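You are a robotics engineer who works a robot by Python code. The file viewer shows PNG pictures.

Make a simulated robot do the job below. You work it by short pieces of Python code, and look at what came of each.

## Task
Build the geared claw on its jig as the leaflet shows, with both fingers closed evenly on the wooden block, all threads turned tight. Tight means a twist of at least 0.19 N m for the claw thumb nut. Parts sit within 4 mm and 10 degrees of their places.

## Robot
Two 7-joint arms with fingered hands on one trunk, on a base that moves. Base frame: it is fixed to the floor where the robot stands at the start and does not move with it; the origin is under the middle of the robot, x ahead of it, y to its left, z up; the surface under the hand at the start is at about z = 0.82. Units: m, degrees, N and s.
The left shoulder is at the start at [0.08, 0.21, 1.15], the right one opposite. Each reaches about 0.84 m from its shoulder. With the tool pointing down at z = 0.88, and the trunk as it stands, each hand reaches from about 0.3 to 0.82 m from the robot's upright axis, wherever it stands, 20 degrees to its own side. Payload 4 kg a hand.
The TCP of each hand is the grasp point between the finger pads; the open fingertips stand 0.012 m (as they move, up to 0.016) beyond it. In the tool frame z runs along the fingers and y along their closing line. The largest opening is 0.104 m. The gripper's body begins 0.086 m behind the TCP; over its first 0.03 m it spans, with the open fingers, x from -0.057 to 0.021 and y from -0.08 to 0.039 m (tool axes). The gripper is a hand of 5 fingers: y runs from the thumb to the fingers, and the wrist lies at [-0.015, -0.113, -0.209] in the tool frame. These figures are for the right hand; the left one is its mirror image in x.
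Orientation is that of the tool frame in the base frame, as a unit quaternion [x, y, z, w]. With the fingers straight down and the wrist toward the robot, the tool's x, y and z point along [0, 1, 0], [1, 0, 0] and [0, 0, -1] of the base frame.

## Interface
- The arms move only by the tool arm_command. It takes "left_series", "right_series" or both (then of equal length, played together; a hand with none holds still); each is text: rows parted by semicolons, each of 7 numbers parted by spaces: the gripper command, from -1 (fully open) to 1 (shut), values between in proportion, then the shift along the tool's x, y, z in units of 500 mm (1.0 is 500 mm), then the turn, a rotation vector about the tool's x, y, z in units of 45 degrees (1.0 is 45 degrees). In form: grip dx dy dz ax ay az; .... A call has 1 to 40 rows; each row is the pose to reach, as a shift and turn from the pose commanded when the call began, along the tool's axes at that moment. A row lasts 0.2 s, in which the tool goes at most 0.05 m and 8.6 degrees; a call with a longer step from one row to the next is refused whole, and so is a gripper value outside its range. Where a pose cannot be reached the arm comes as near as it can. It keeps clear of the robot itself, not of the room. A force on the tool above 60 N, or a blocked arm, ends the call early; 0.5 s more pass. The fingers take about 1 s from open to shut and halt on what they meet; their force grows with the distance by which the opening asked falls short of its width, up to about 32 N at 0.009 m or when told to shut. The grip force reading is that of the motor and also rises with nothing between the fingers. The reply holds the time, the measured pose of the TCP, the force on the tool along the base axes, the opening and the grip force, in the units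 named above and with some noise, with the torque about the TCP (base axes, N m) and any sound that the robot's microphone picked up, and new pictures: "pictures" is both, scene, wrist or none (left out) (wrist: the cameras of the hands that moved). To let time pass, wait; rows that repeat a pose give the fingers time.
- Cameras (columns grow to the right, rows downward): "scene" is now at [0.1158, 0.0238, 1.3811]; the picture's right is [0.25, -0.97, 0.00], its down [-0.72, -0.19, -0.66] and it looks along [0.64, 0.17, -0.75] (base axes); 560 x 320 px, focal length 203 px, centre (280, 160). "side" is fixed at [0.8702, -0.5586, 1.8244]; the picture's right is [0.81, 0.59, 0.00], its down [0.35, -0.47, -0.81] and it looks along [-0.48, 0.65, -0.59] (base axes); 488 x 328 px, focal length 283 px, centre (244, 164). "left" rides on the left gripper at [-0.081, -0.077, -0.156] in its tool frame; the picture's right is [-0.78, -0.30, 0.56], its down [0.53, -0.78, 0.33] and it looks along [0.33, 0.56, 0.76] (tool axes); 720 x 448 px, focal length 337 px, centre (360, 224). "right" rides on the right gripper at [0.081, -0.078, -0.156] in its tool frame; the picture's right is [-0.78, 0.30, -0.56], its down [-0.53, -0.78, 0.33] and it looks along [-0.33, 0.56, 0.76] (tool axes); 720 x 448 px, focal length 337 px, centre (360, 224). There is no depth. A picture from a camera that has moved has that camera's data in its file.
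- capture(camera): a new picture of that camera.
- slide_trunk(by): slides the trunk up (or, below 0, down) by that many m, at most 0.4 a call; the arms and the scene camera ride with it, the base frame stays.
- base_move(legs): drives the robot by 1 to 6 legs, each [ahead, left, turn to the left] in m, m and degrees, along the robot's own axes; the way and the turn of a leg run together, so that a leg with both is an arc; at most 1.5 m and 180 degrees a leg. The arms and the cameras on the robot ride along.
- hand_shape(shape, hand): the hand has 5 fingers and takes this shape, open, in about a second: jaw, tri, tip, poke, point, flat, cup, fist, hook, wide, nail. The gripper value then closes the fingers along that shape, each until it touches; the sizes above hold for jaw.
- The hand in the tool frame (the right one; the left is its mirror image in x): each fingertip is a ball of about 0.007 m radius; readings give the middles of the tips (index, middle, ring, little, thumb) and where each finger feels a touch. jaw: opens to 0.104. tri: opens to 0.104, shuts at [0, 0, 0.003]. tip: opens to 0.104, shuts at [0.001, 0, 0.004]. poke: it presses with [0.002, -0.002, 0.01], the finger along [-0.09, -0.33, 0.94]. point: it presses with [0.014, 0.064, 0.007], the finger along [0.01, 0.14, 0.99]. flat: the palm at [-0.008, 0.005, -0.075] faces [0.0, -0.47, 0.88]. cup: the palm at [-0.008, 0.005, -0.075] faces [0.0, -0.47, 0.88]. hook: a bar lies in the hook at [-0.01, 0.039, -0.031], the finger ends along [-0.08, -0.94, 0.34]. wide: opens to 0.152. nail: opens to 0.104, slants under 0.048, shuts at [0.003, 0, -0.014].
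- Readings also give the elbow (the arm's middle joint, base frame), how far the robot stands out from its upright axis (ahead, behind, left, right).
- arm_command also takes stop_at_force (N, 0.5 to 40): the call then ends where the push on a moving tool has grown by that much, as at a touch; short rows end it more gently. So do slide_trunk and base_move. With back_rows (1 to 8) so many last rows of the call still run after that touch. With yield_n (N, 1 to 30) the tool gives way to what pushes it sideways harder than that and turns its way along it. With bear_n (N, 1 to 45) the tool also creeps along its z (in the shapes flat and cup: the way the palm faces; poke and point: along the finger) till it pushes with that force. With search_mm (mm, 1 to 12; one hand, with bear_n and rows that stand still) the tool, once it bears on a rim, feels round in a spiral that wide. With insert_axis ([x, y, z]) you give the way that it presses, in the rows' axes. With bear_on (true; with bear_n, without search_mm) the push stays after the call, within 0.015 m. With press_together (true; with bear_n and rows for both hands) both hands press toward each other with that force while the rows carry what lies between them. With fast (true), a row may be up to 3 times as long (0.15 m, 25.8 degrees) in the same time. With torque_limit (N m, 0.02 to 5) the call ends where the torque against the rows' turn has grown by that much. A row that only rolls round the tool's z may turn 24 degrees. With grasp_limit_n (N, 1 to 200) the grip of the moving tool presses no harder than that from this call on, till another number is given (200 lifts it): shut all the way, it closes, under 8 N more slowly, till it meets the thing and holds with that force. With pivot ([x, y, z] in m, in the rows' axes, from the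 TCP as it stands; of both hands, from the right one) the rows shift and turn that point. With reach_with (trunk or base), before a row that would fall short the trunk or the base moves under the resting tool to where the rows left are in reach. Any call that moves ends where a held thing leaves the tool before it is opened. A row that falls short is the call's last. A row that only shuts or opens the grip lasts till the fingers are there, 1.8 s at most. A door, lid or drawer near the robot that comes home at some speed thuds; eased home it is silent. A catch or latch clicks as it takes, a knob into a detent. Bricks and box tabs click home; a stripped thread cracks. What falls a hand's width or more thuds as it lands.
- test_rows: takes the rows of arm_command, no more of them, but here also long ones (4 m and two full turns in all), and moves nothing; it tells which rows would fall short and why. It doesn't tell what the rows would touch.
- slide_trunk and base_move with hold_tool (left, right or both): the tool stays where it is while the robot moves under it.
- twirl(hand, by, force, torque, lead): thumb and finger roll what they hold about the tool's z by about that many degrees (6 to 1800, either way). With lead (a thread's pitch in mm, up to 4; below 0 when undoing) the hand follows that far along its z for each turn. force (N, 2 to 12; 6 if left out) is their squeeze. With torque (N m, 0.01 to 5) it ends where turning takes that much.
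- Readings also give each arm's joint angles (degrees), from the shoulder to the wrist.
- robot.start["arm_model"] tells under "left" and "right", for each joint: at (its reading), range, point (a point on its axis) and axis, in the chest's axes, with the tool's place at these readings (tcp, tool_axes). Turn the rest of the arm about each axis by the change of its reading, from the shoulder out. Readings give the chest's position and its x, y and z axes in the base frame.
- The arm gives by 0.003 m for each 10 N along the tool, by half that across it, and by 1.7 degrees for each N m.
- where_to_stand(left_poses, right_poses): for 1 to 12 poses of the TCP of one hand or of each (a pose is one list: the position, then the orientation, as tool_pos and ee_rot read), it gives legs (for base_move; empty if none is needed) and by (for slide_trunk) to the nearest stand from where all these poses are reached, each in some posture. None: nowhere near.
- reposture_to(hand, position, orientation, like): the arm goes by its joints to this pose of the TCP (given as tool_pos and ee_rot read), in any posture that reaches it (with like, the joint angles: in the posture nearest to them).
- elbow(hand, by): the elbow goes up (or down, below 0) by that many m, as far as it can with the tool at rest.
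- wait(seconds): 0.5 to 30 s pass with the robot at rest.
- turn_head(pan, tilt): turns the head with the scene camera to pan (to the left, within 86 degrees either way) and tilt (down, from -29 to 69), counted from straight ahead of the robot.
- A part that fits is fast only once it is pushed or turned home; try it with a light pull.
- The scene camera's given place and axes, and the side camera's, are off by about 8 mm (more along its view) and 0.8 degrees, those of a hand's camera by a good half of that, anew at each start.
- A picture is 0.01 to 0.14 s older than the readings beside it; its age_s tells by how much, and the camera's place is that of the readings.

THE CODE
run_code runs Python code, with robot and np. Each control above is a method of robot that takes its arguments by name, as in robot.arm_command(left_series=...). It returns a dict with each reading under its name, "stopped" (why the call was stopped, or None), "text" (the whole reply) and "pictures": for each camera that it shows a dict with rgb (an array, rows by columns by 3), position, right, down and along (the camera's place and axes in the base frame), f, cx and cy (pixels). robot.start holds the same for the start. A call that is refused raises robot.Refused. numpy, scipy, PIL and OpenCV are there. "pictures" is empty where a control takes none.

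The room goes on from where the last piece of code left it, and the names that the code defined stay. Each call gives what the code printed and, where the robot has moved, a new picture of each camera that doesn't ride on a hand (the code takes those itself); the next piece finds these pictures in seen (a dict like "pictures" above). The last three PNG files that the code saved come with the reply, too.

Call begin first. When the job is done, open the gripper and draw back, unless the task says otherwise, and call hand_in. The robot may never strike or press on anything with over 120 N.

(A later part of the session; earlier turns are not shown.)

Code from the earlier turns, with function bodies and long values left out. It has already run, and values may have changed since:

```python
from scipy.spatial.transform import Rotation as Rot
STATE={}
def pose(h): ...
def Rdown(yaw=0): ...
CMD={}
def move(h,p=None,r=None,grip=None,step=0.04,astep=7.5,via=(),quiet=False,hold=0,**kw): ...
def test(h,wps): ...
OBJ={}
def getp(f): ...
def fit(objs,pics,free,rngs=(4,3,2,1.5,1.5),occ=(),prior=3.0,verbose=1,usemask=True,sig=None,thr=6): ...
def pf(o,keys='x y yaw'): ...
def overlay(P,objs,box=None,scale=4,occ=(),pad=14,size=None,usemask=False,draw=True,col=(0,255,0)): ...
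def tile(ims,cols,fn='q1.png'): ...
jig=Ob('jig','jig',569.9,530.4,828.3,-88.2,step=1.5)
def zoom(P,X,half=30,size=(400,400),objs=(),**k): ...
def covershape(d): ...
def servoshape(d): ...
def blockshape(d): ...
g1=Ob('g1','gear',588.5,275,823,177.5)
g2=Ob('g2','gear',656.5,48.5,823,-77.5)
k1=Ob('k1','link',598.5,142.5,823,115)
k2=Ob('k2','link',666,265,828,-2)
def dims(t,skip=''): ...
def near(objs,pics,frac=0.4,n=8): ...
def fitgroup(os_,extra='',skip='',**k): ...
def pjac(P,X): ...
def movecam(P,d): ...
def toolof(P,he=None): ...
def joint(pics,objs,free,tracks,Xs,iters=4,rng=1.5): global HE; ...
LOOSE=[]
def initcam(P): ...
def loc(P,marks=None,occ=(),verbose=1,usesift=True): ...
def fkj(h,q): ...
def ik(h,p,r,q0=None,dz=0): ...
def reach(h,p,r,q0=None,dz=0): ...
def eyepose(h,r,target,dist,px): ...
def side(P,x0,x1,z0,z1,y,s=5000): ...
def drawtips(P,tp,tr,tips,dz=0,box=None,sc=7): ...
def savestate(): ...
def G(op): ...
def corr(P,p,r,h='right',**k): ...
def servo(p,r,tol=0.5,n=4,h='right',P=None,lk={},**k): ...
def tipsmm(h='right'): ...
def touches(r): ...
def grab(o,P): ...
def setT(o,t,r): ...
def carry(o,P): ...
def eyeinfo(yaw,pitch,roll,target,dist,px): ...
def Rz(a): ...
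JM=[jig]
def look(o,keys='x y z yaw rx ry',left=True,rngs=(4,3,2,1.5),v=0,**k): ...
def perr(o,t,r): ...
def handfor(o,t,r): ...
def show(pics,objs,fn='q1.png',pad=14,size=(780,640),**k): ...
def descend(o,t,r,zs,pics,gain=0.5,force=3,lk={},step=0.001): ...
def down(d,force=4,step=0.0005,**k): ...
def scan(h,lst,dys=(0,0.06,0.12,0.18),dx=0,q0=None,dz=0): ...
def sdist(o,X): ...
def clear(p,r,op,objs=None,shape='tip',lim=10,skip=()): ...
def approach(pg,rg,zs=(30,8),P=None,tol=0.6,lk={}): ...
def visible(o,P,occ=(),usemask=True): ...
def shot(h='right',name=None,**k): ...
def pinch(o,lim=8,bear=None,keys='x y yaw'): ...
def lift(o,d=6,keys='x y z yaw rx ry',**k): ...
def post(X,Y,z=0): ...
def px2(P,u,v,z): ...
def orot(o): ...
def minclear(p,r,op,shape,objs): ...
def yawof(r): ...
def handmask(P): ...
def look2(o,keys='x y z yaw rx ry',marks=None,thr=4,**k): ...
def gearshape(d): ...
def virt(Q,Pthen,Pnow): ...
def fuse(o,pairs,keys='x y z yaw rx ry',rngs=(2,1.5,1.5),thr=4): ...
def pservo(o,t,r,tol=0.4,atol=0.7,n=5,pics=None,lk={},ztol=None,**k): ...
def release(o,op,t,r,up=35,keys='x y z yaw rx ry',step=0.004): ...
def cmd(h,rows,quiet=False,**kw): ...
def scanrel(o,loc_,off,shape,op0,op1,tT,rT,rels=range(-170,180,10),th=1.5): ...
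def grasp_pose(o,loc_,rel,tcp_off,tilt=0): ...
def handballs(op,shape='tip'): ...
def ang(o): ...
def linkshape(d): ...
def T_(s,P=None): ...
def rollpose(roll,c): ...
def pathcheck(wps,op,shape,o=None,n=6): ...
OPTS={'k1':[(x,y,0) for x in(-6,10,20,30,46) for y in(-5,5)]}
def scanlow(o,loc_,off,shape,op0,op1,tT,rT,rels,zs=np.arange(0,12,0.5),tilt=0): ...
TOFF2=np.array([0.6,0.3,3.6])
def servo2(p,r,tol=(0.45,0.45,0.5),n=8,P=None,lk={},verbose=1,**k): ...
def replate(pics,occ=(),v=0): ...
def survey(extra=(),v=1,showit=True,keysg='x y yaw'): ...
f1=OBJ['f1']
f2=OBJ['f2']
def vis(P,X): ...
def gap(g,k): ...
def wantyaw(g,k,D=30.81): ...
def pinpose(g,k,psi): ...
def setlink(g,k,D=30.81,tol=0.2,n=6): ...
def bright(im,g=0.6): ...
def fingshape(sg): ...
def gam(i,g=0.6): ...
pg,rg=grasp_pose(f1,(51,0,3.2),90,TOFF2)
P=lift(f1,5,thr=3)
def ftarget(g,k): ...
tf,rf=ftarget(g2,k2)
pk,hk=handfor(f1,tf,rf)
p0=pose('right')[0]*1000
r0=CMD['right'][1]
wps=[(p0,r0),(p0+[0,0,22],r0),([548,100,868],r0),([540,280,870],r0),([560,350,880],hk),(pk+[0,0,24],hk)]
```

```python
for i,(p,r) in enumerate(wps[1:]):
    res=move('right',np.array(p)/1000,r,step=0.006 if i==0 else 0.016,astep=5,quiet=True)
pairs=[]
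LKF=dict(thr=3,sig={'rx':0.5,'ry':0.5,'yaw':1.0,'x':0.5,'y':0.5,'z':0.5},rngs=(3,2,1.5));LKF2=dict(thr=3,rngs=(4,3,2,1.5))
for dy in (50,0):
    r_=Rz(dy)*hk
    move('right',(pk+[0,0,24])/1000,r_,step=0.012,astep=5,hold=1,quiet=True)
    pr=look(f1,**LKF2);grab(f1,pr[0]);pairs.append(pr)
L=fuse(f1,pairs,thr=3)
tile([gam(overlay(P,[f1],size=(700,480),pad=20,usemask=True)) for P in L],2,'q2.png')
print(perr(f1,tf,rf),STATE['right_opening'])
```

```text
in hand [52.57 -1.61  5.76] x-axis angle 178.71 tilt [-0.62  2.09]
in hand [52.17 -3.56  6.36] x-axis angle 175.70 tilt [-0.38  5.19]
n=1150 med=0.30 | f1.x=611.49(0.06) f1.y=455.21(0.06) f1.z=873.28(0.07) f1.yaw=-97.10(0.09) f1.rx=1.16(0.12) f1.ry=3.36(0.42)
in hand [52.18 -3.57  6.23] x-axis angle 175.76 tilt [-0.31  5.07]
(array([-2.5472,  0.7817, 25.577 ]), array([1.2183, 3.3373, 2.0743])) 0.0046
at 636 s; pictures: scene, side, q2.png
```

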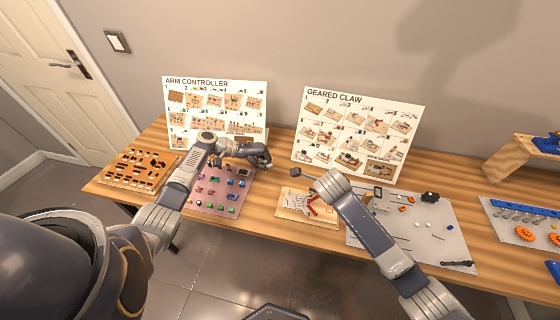

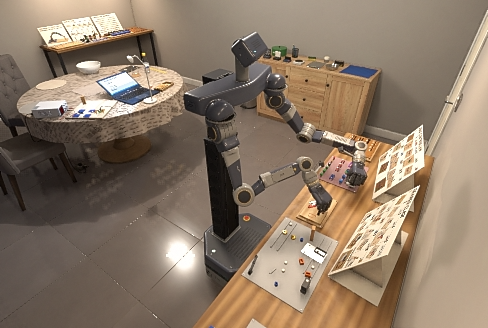

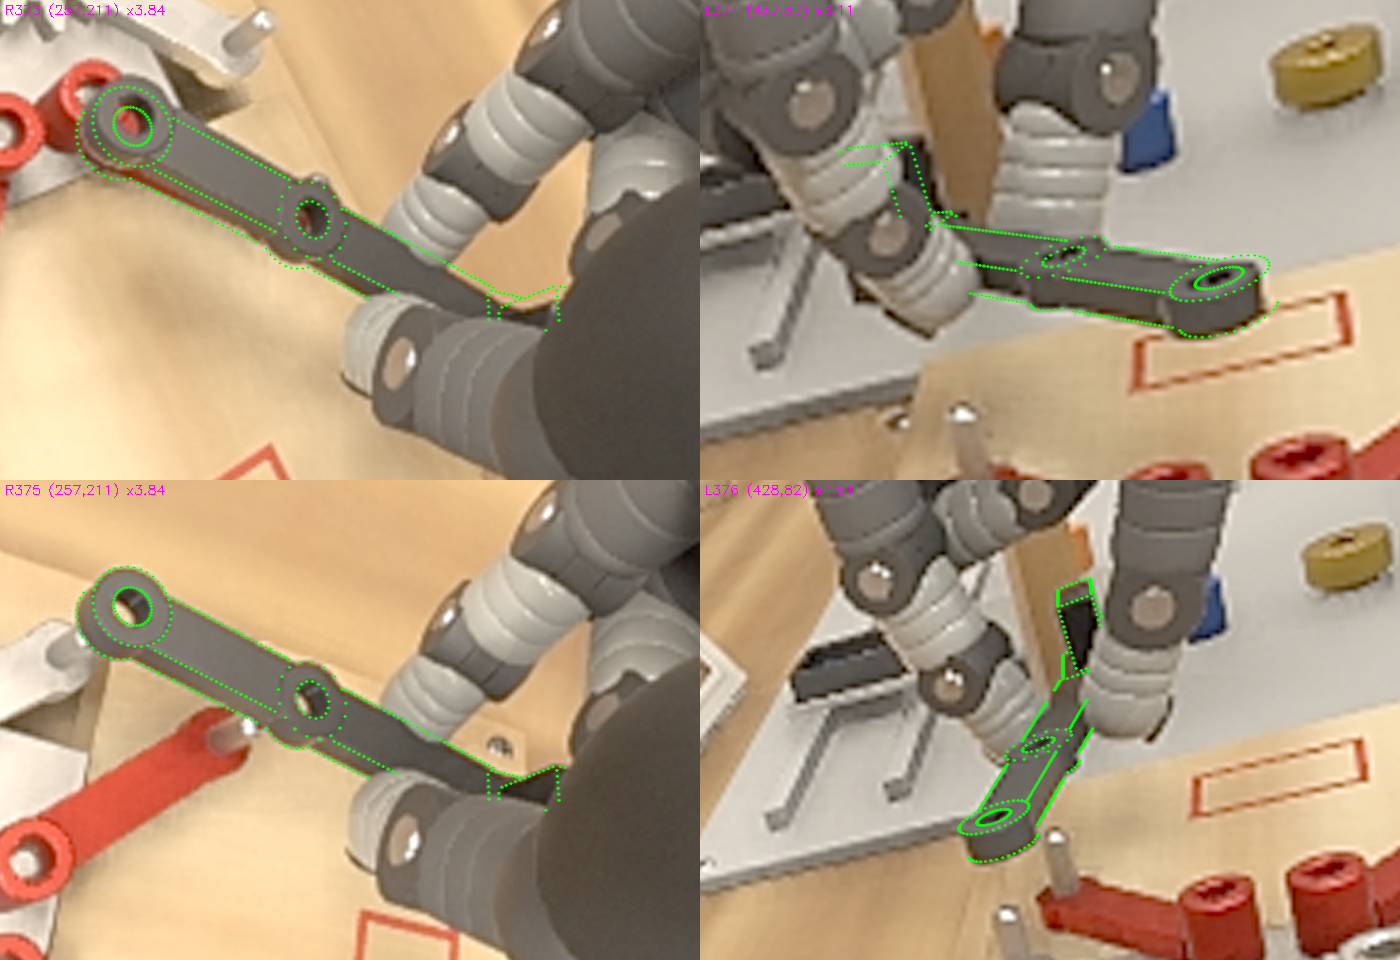

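```python
def holes(f,g,k):
    a=f.w(0,0,0)-g.w(40,0,0);b=f.w(30.78,0,0)-k.w(40,0,0)
    return np.round([a[0],a[1],f.w(0,0,0)[2]-847.7],2),np.round([b[0],b[1],f.w(30.78,0,0)[2]-847.7],2)
def flook(f,g,k,lk=LKF2,pins=True):
    pics=look(f,**lk)
    if pins: fit([g,k],pics,pf(g,'x y yaw')+pf(k,'x y yaw'),occ=[o for o in JM if o not in(g,k,jig)]+[f],thr=4,verbose=0,rngs=(2,1.5),sig=dict(x=0.3,y=0.3,yaw=0.6))
    z=f.held[1].apply([0,0,1]);xx=f.held[1].apply([1,0,0])
    print(*holes(f,g,k),'roll/pitch',np.round([f.v['ry'],f.v['rx']],1),'| held',np.round(f.held[0],1),'%.1f'%(np.degrees(np.arctan2(xx[1],xx[0]))%360),np.round(np.degrees(z[:2]),1),'op',STATE['right_opening'],STATE.get('right_grip_force'),'gap %.2f'%gap(g,k),STATE['right_force'])
    return pics
def fstep(f,g,k,z,pics,gain=0.6,step=0.002,force=2):
    t,r=ftarget(g,k);a,Rm=f.T();cur=Rot.from_matrix(Rm);rr=Rot.from_rotvec((r*cur.inv()).as_rotvec()*gain)*cur
    m0=f.w(15.4,0,0);mt=t+r.apply([15.4,0,0]);m=m0+gain*(mt-m0);m[2]=t[2]+z
    res=corr(pics[0],*handfor(f,m-rr.apply([15.4,0,0]),rr),step=step,stop_at_force=force)
    if res.get('stopped'): print('STOP',res['stopped'])
    return flook(f,g,k)
print([k for k in STATE if 'right' in k])
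pics=flook(f1,g2,k2)
pics=fstep(f1,g2,k2,18,pics,1.0)
for i in range(3): pics=fstep(f1,g2,k2,14.5,pics,0.7)
tile([gam(overlay(P,[f1,g2,k2],size=(780,640),pad=0,usemask=True)) for P in pics],2)
```

```text
['right_tool_pos', 'right_ee_rot', 'right_force', 'right_ft_torque', 'right_opening', 'right_grasp_force', 'right_shape', 'right_fingertips', 'right_joint angles', 'right_elbow', "right joints allow a turn about the tool's z of", 'right_mean force', 'stopped in row 10 (right hand)', 'right_touch', 'stopped in row 8 (right hand)', 'stopped in row 15 (right hand)', 'stopped in row 4 (right hand)', 'stopped in row 9 (right hand)', 'stopped in row 3 (right hand)', 'stopped in row 7 (right hand)', 'stopped in row 5 (right hand)', 'stopped in row 6 (right hand)']
[-2.61  0.93 25.44] [-1.5   0.21 25.01] roll/pitch [3.5 1.2] | held [52.2 -3.5  6.4] 175.7 [-0.4  5.2] op 0.0046 None gap 30.22 [-0.2, 0.9, -0.3]
[-0.07  0.82 17.39] [-0.23  0.31 17.5 ] roll/pitch [ 0.3 -0.2] | held [52.2 -3.6  6.3] 175.8 [-0.2  5.6] op 0.0046 None gap 30.25 [0.4, 0.7, 0.0]
[ 1.04  0.28 16.51] [ 0.62 -0.17 16.1 ] roll/pitch [-5.7 -0.2] | held [53.1 -2.6  5. ] 176.4 [-1.5 -0.3] op 0.006 None gap 30.26 [0.1, 0.0, -1.0]
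[ 2.62  0.27 13.53] [ 0.72  0.1  13.48] roll/pitch [5.3 1.3] | held [52.9 -0.2  5.8] 179.7 [-1.   6.8] op 0.006 None gap 30.25 [0.1, 0.1, -0.4]
[-0.02 -0.05 15.18] [-0.68 -0.45 15.39] roll/pitch [ 1.9 -0.1] | held [52.8 -0.4  6.1] 179.6 [-0.7  7.2] op 0.0059 None gap 30.27 [-0.3, 0.7, 0.1]
at 640 s; pictures: scene, side, q1.png
```

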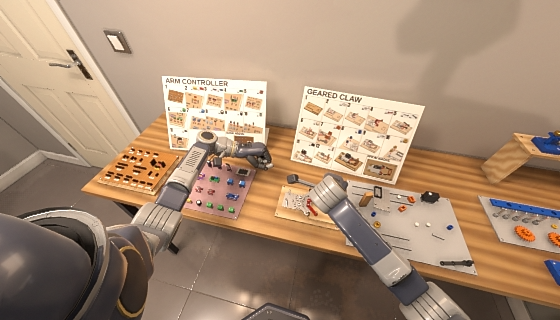

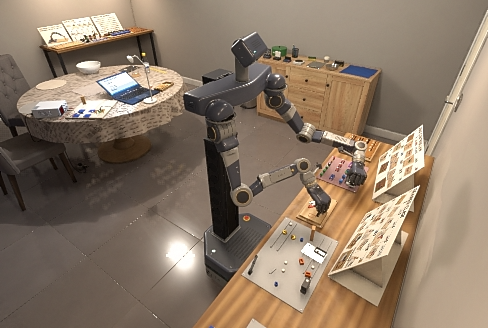

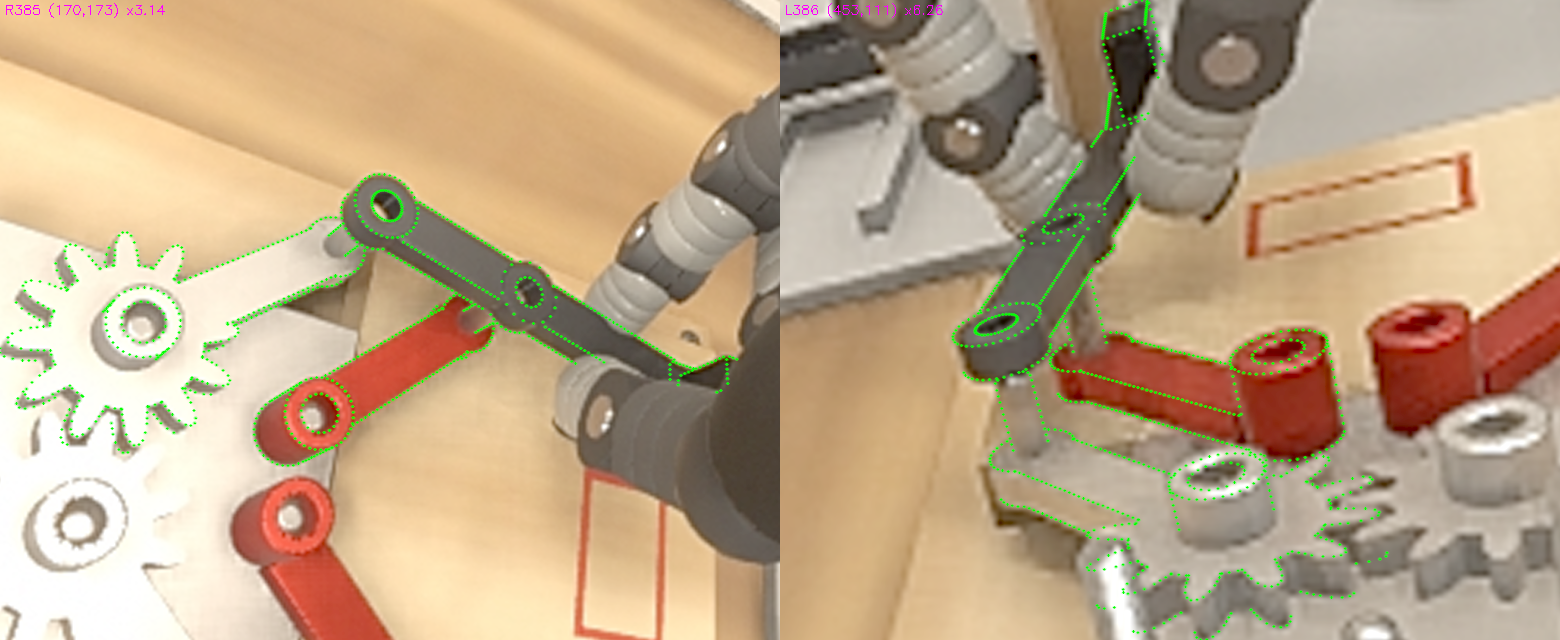

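```python
pics=fstep(f1,g2,k2,13,pics,0.5,step=0.001)
a,b=holes(f1,g2,k2)
if max(np.linalg.norm(a[:2]),np.linalg.norm(b[:2]))<1.0:
    pics=fstep(f1,g2,k2,9.5,pics,0.3,step=0.001)
tile([gam(overlay(P,[f1,g2,k2],size=(780,640),pad=0,usemask=True)) for P in pics],2)
```

```text
[-0.81  0.15 13.24] [-0.   -0.52 12.59] roll/pitch [-1.2  1.1] | held [52.6 -3.   5. ] 177.4 [-2.1  5.1] op 0.0047 None gap 30.24 [-0.4, 0.5, 0.6]
[-1.04  1.88 13.96] [-0.63  1.35 11.73] roll/pitch [-1.5  4. ] | held [53.9 -1.9  1.8] 178.9 [-5.2  4.8] op 0.0047 None gap 30.25 [1.2, 0.0, -0.3]
at 642 s; pictures: scene, side, q1.png
```

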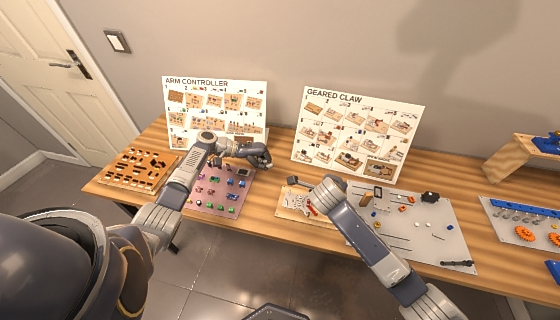

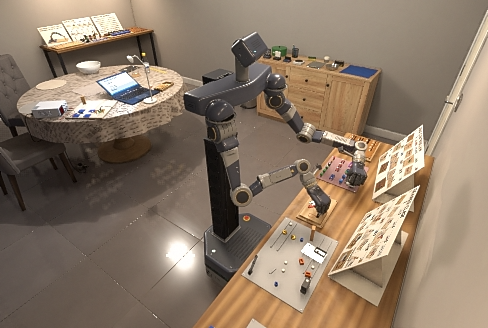

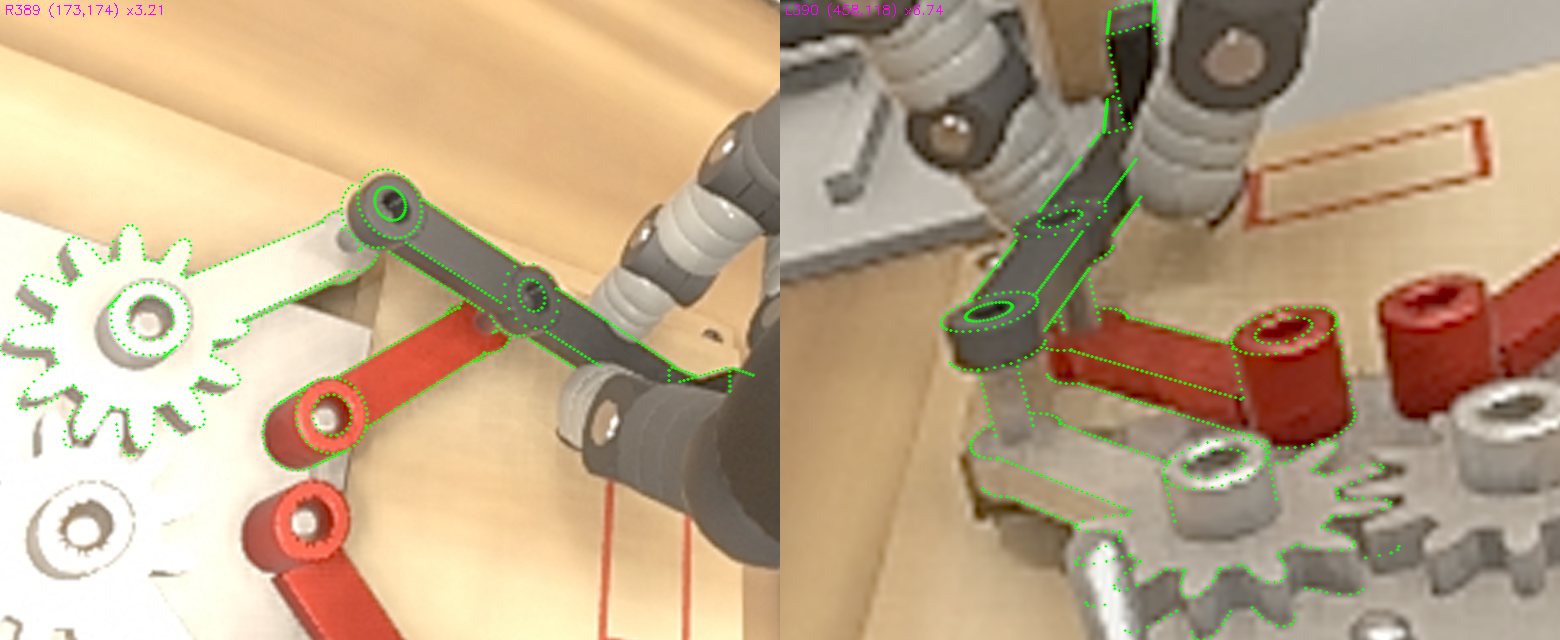

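```python
pics=flook(f1,g2,k2)
pics=flook(f1,g2,k2)
tile([gam(zoom(P,f1.w(15,0,0),half=26,size=(760,700),objs=o)) for o in([f1,g2,k2],[]) for P in pics],2)
```

```text
[-0.98  0.53 13.41] [-0.48 -0.01 11.2 ] roll/pitch [-1.  4.] | held [52.6 -1.7  2.4] 178.8 [-5.2  5.4] op 0.0047 None gap 30.26 [1.2, 0.0, -0.3]
[-0.97  0.52 13.39] [-0.49 -0.02 11.2 ] roll/pitch [-0.9  4. ] | held [52.6 -1.7  2.4] 178.8 [-5.2  5.4] op 0.0047 None gap 30.25 [1.2, 0.0, -0.3]
at 642 s; pictures: q1.png
```

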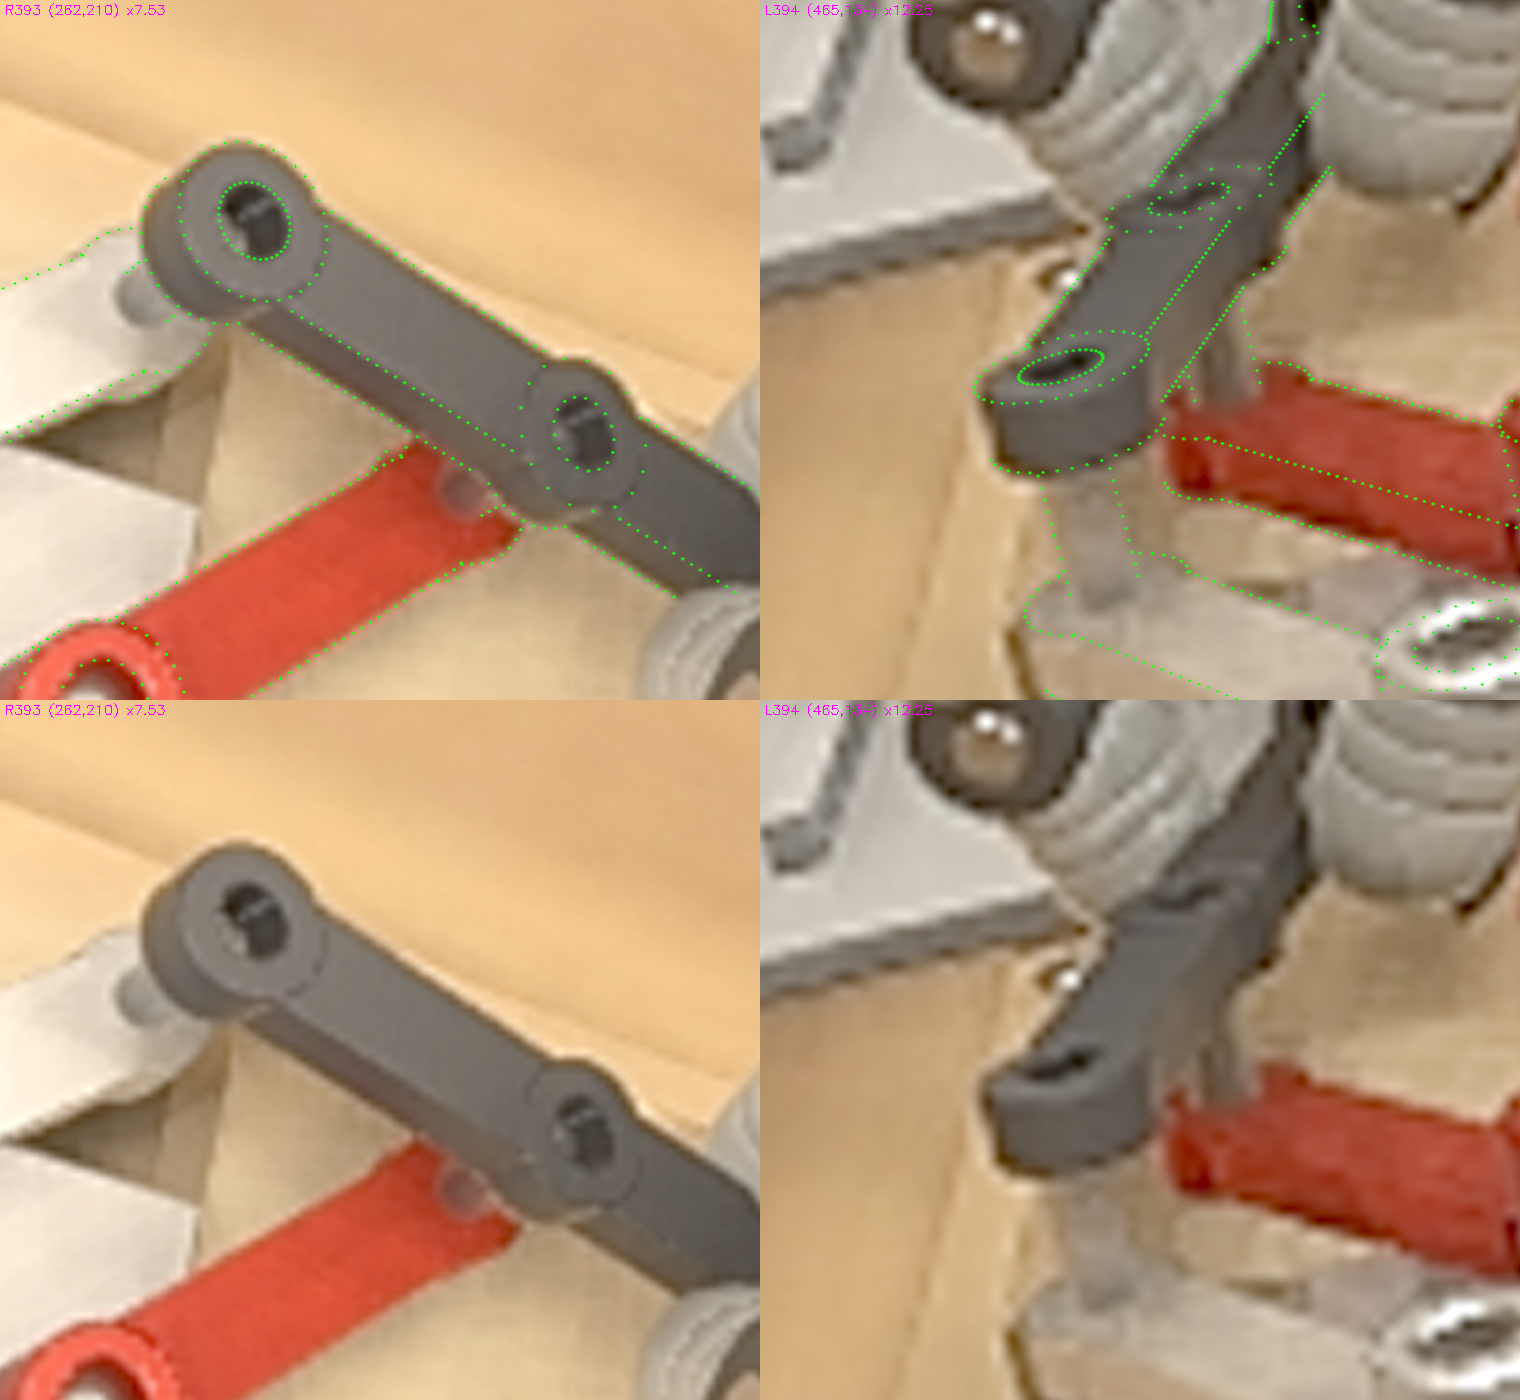

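```python
def fadj(f,g,k,pics,dz=0,gain=0.8,dpitch=0,droll=0,step=0.001,force=2):
    a,b=holes(f,g,k);m0=f.w(15.4,0,0);cur=Rot.from_matrix(f.T()[1]);u=cur.apply([1,0,0]);n=np.array([-u[1],u[0]])
    dm=-gain*(a[:2]+b[:2])/2;dyaw=-gain*np.degrees(((b-a)[:2]@n)/30.8)
    rr=Rz(dyaw)*cur*Rot.from_euler('yx',[dpitch,droll],degrees=True);m=m0+[dm[0],dm[1],dz]
    res=corr(pics[0],*handfor(f,m-rr.apply([15.4,0,0]),rr),step=step,stop_at_force=force)
    if res.get('stopped'): print('STOP',res['stopped'])
    look(f,**LKF2)
    return flook(f,g,k)
pics=fadj(f1,g2,k2,pics,0,0.8)
```

```text
[-0.91  0.79 13.45] [-0.33  0.35 10.81] roll/pitch [-0.8  4.8] | held [52.6 -1.8  1.6] 178.7 [-6.   5.7] op 0.0047 None gap 30.34 [0.5, -0.5, 0.4]
at 643 s; pictures: scene, side
```

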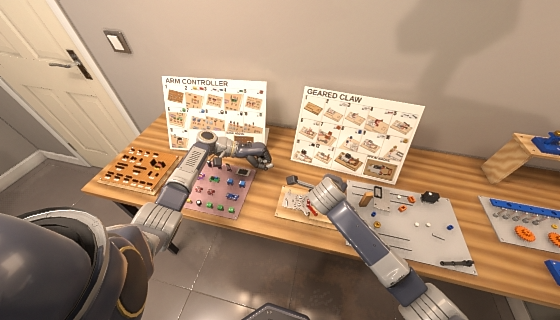

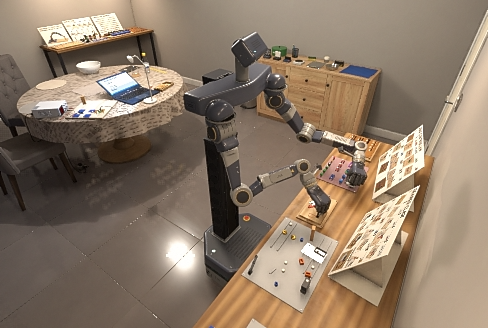

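```python
print(g2.w(40,0,0),k2.w(40,0,0),ang(g2),ang(k2),pics[0]['vp'],CMD['right'][0])
pics=fadj(f1,g2,k2,pics,0.9,0.7)
print(g2.w(40,0,0),k2.w(40,0,0),ang(g2),ang(k2),pics[0]['vp'],CMD['right'][0])
```

```text
[614.0998 454.369  841.8793] [608.4484 424.562  841.85  ] 42.05870556175279 43.0407742414784 [0.6044 0.4033 0.864 ] [0.6062 0.402  0.8627]
[-0.25 -0.06  9.58] [ 0.02 -0.29  9.5 ] roll/pitch [-0.9  0. ] | held [52.7 -3.   6. ] 177.3 [-1.1  5.1] op 0.0047 None gap 30.59 [0.6, 0.4, -0.3]
[614.1022 454.3706 841.8793] [608.6507 424.2667 841.85  ] 42.07849591165174 42.92383853570777 [0.6048 0.4025 0.8644] [0.6061 0.4017 0.8636]
at 643 s; pictures: scene, side
```

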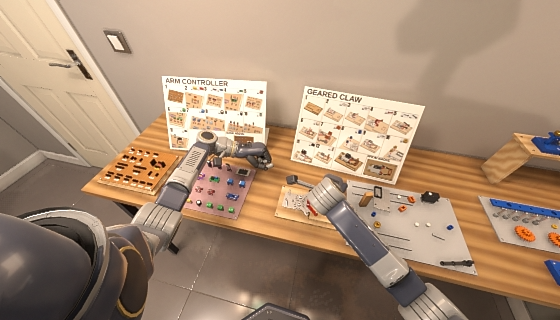

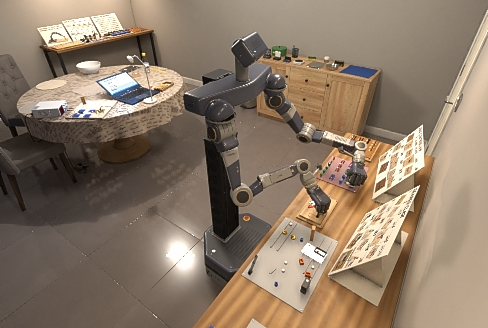

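```python
for dz in (-3,-3,-2):
    pics=fadj(f1,g2,k2,pics,dz,0.4)
    a,b=holes(f1,g2,k2)
    if abs(a[2]-b[2])>2: break
print(minclear(pics[0]['vp']*1000,pics[0]['vr'],9,'tip',JM),minclear(pics[0]['vp']*1000,pics[0]['vr'],16,'tip',JM))
tile([gam(overlay(P,[f1,g2,k2],size=(780,640),pad=0,usemask=True)) for P in pics],2)
```

```text
[ 0.2  -0.21  9.13] [ 0.29 -0.11  7.49] roll/pitch [-1.3  2.8] | held [53.2 -2.1  3.3] 178.3 [-4.1  5.3] op 0.0051 None gap 30.86 [1.1, 0.1, -0.4]
[ 0.18 -0.13  5.86] [ 0.18 -0.07  4.4 ] roll/pitch [-0.9  2.6] | held [53.2 -2.   3.5] 178.5 [-3.8  5.6] op 0.0051 None gap 30.81 [0.1, 0.3, 0.1]
[0.34 0.05 2.73] [ 0.29 -0.13  2.16] roll/pitch [-1.9  0.7] | held [52.7 -2.6  5.4] 178.1 [-2.2  4.2] op 0.0041 None gap 30.59 [0.6, -0.6, -0.8]
(np.float64(1.1), 'jig:tnail') (np.float64(0.7), 'jig:tnail')
at 647 s; pictures: scene, side, q1.png
```

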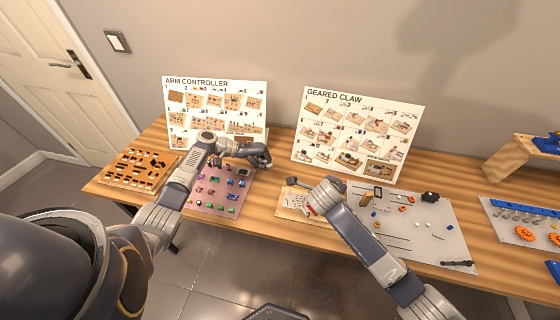

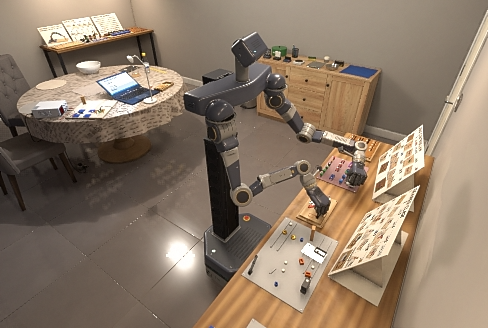

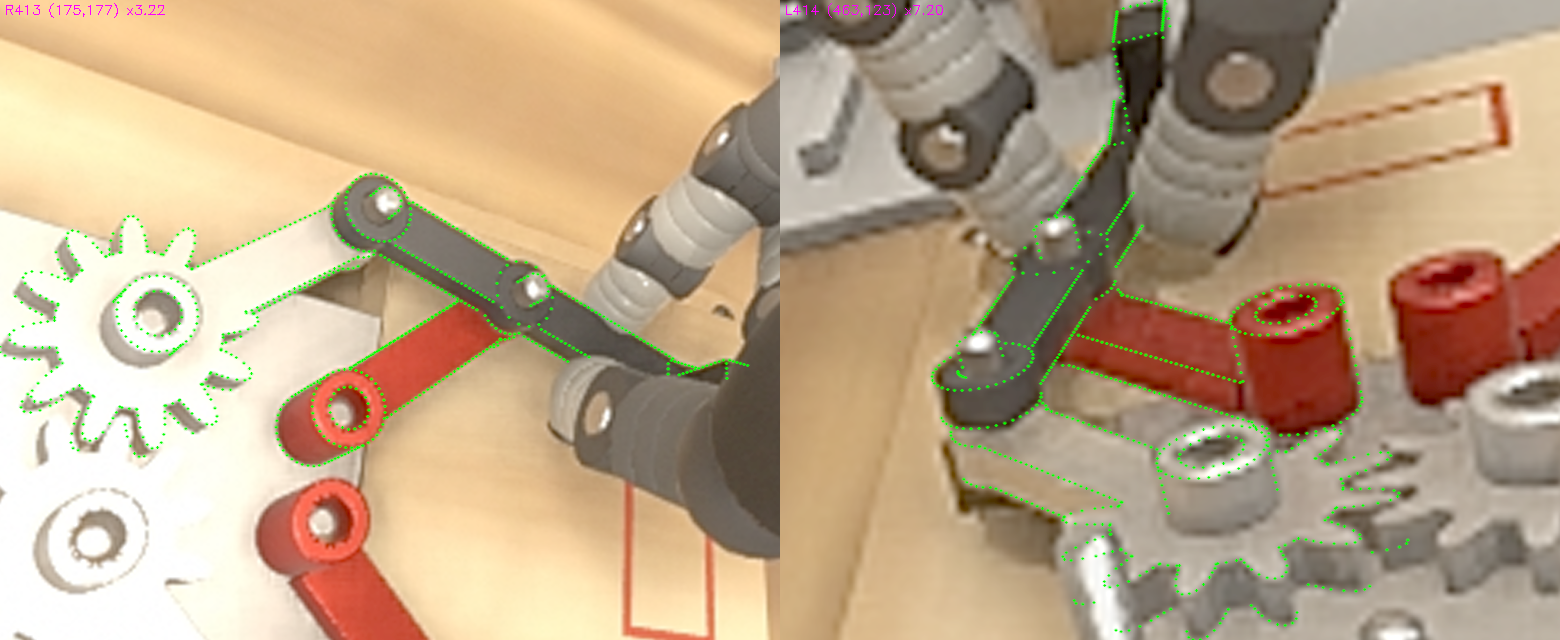

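```python
move('right',grip=G(18),hold=3,quiet=True)
move('right',CMD['right'][0]+[0,0,0.012],step=0.003,quiet=True)
move('right',CMD['right'][0]+[0,0,0.03],step=0.01,quiet=True)
move('right',[0.60,0.385,0.90],Rdown(20),step=0.02,hold=1,quiet=True)
t,r=ftarget(g2,k2);setT(f1,t,r)
pics=survey(extra=[f1],showit=False)
fit([f1],pics,pf(f1,'x y z yaw rx ry'),occ=JM,thr=3);print(holes(f1,g2,k2))
if f1 not in JM: JM.append(f1)
show(pics,[f1,g1,k1,g2,k2],pad=0,usemask=True)
```

```text
n=854 med=0.38 | plate.x=570.30(0.03) plate.y=530.56(0.04) plate.yaw=-88.28(0.06)
n=744 med=0.19 | g1.x=556.78(0.03) g1.y=482.23(0.04) g1.yaw=-129.31(0.08)
n=685 med=0.19 | g2.x=586.92(0.04) g2.y=482.91(0.04) g2.yaw=-46.76(0.11)
n=500 med=0.15 | k1.x=564.46(0.05) k1.y=452.07(0.05) k1.yaw=-129.83(0.13)
n=406 med=0.15 | k2.x=580.82(0.07) k2.y=452.54(0.07) k2.yaw=-45.88(0.19)
angles g1 -41.03 k1 -41.55 | g2 41.52 k2 42.40
pin gaps near 30.83 far 30.47
n=791 med=0.17 | f1.x=614.39(0.10) f1.y=454.08(0.09) f1.z=848.11(0.14) f1.yaw=-100.49(0.10) f1.rx=-0.28(0.17) f1.ry=-0.95(0.33)
(array([0.06, 0.31, 0.41]), array([ 0.12, -0.01,  0.46]))
at 652 s; pictures: scene, side, q1.png
```

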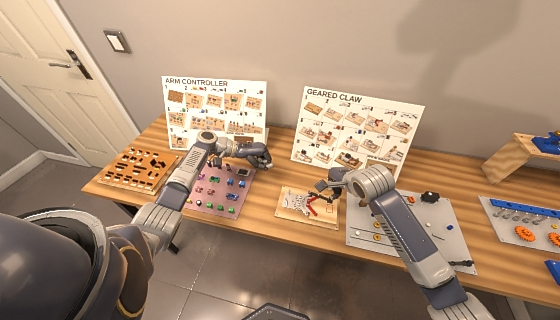

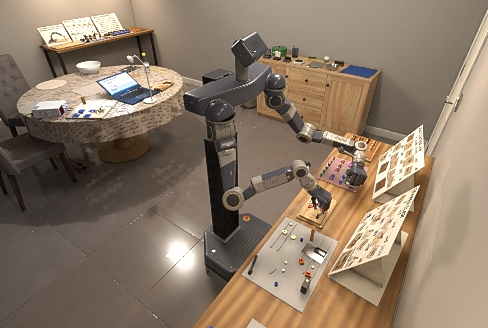

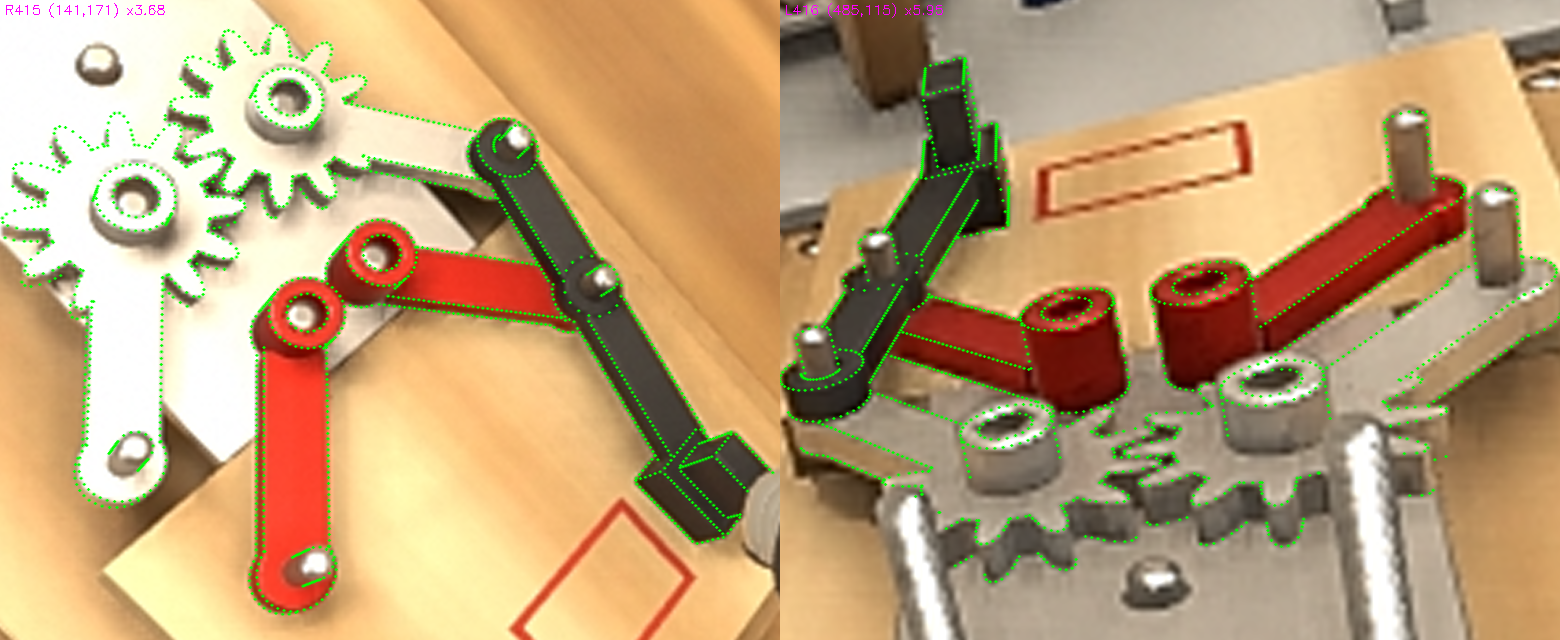

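```python
pg,rg=grasp_pose(f2,(51,0,3.0),90,TOFF2);print(pg,yawof(rg),minclear(pg,rg,18,'tip',list(OBJ.values())))
p0=pose('right')[0]*1000;r0=CMD['right'][1]
wps=[(p0,r0),([540,330,915],rg),([500,100,900],rg),(pg+[0,0,45],rg)]
pathcheck(wps,18,'tip')
for p,r in wps[1:]: move('right',np.array(p)/1000,r,grip=G(18),step=0.035,quiet=True)
P=servo2(pg+[0,0,22],rg,tol=(1,1,1.5),lk=dict(occ=[f2]),step=0.006)
P=servo2(pg+[0,0,4],rg,tol=(0.6,0.6,1),P=P,lk=dict(occ=[f2]),step=0.003)
P=servo2(pg,rg,tol=(0.6,0.8,0.45),P=P,lk=dict(occ=[f2]),step=0.001)
print(tipsmm(),touches(robot.wait(seconds=0.5)))
tile([gam(overlay(P,[f2],size=(900,700),pad=30,usemask=True))],1)
```

```text
[500.8906  -7.8439 838.8045] 15.365474995227062 (np.float64(0.6), 'tray:inail')
[540 330 915] 15 hand (np.float64(22.8), 'f1:inail') part (99, '')
[500 100 900] 15 hand (np.float64(55.7), 'tray:inail') part (99, '')
[501.  -8. 884.] 15 hand (np.float64(27.1), 'f2:inail') part (99, '')
servo2 2 err [-0.58 -0.74 -0.8 ] [-0.14  0.05  0.03] F [-0.1, -0.5, -0.1]
servo2 3 err [0.1  0.57 0.65] [ 0.26 -0.22  0.02] F [-0.4, 0.0, 0.5]
servo2 2 err [ 0.1  -0.59  0.11] [ 0.24 -0.17  0.02] F [-0.4, -1.6, -0.1]
[[-0.5, 16.3, 3.7], [-9.0, -4.2, -47.4], [1.0, -16.8, 2.9]] []
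at 665 s; pictures: scene, side, q1.png
```

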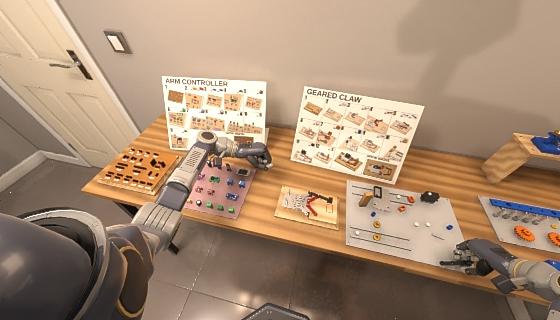

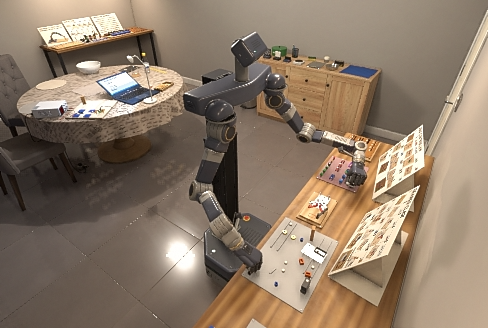

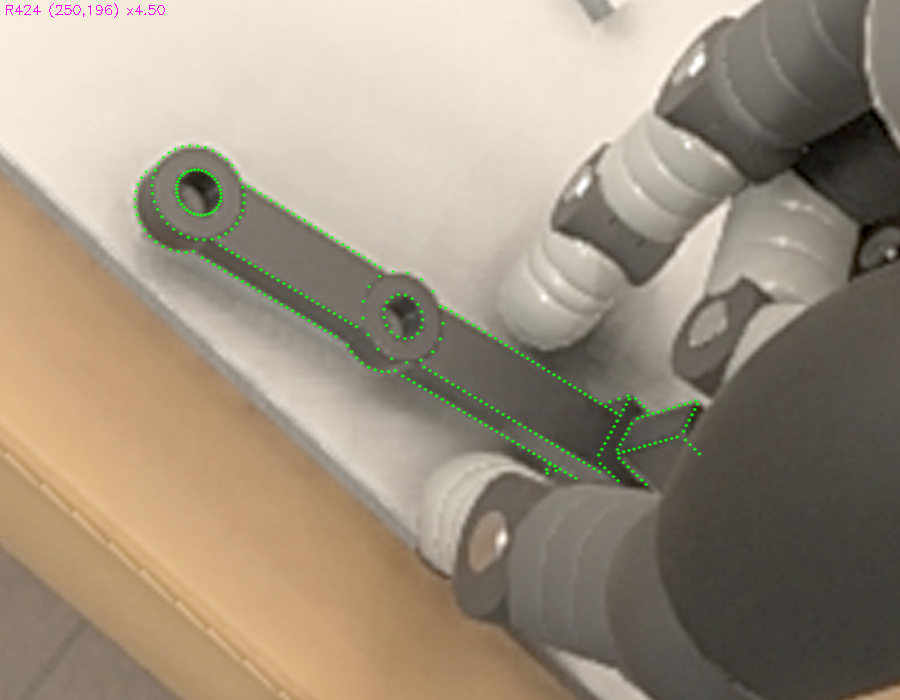

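```python
LOOSE.remove(f2)
r=move('right',grip=G(7.2),hold=4,grasp_limit_n=7.5);print(tipsmm(),touches(r))
P=shot(occ=[f2]);fit([f2],[P],pf(f2,'x y yaw'),occ=LOOSE,thr=3);grab(f2,P)
for i in range(3):
    r=robot.wait(seconds=1.5);print(r['right_opening'],r['right_grasp_force'])
```

```text
R t=666 p=[ 0.5006 -0.0088  0.8401] yaw=15.4 z=[ 0.004  0.005 -1.   ] F=[0.2, 0.2, 1.0] T=[0.0, 0.05, 0.01] op=0.0072 gf=1.9
[[1.0, 10.9, 4.4], [-8.5, -2.3, -56.6], [-0.9, -10.8, 2.8]] ['right_touch: [[0.0006, 0.0036, 0.0038], -, -, -, [-0.0001, -0.0055, 0.0029]]']
loc R425: edges 1476 (0.17) pts 0 (0.00) tool=[500.98  -8.64 839.11] sd=[0.14 0.13 0.22] | -meas [ 0.4  0.2 -1. ] [-0.    0.02 -0.01] | -cmd [ 1.1 -0.6 -0.9] [ 0.41 -0.28  0.38]
n=207 med=0.46 | f2.x=486.90(0.11) f2.y=42.24(0.13) f2.yaw=-75.10(0.18)
in hand [52.77 -0.07  7.09] x-axis angle -179.48 tilt [0.21 0.26]
0.0095 4.9
0.0065 1.2
0.0067 1.2
at 671 s; pictures: scene, side
```

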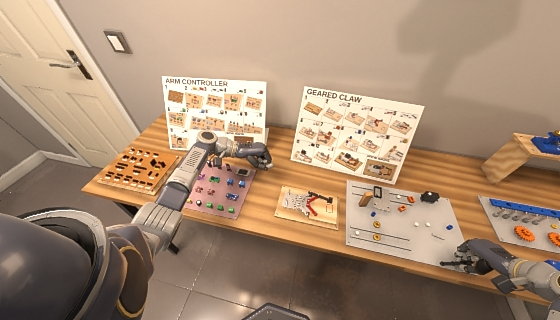

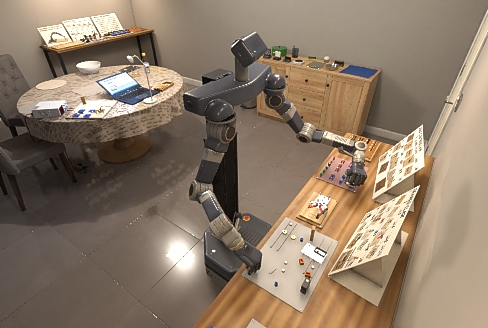

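```python
P=pinch(f2,4.5)
P=lift(f2,5,thr=3)
```

```text
R t=672 p=[ 0.5006 -0.0088  0.8398] yaw=15.4 z=[ 0.004  0.005 -1.   ] F=[-0.9, -0.6, -0.8] T=[0.0, 0.02, 0.0] op=0.0069 gf=4.2
[[1.8, 8.8, 4.5], [-7.8, -3.1, -55.5], [1.2, -10.2, 2.9]] ['right_touch: [[0.0013, 0.0044, 0.0036], -, -, -, [0.0004, -0.005, 0.0024]]']
loc R426: edges 1482 (0.18) pts 0 (0.00) tool=[500.97  -8.61 838.86] sd=[0.14 0.13 0.22] | -meas [ 0.4  0.2 -0.9] [-0.    0.02 -0.02] | -cmd [ 1.1 -0.6 -1.1] [ 0.41 -0.27  0.38]
n=286 med=0.19 | f2.x=484.87(0.07) f2.y=40.87(0.07) f2.yaw=-71.89(0.13)
in hand [51.95 -2.4   6.84] x-axis angle 177.31 tilt [0.21 0.25]
R t=673 p=[ 0.5017 -0.0084  0.8432] yaw=15.5 z=[ 0.004  0.005 -1.   ] F=[0.5, -0.7, -0.6] T=[-0.02, -0.01, 0.0] op=0.0069 gf=4.5
[[1.8, 8.8, 4.5], [-7.8, -3.1, -55.5], [1.2, -10.2, 2.9]] ['right_touch: [[0.0006, 0.0039, 0.0043], -, -, -, [0.0001, -0.005, 0.0027]]']
loc R427: edges 1524 (0.17) pts 0 (0.00) tool=[501.9   -8.6  843.98] sd=[0.13 0.12 0.21] | -meas [ 0.2 -0.2  0.8] [ 0.01 -0.02 -0.06] | -cmd [ 2.1 -0.5 -1. ] [ 0.42 -0.32  0.42]
n=300 med=0.19 | f2.x=486.02(0.35) f2.y=40.82(0.11) f2.z=837.37(0.59) f2.yaw=-72.18(0.24) f2.rx=-0.49(0.59) f2.ry=2.73(0.88)
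in hand [51.84 -2.16  6.79] x-axis angle 177.65 tilt [-0.05  3.06]
at 673 s; pictures: scene, side, q1.png
```

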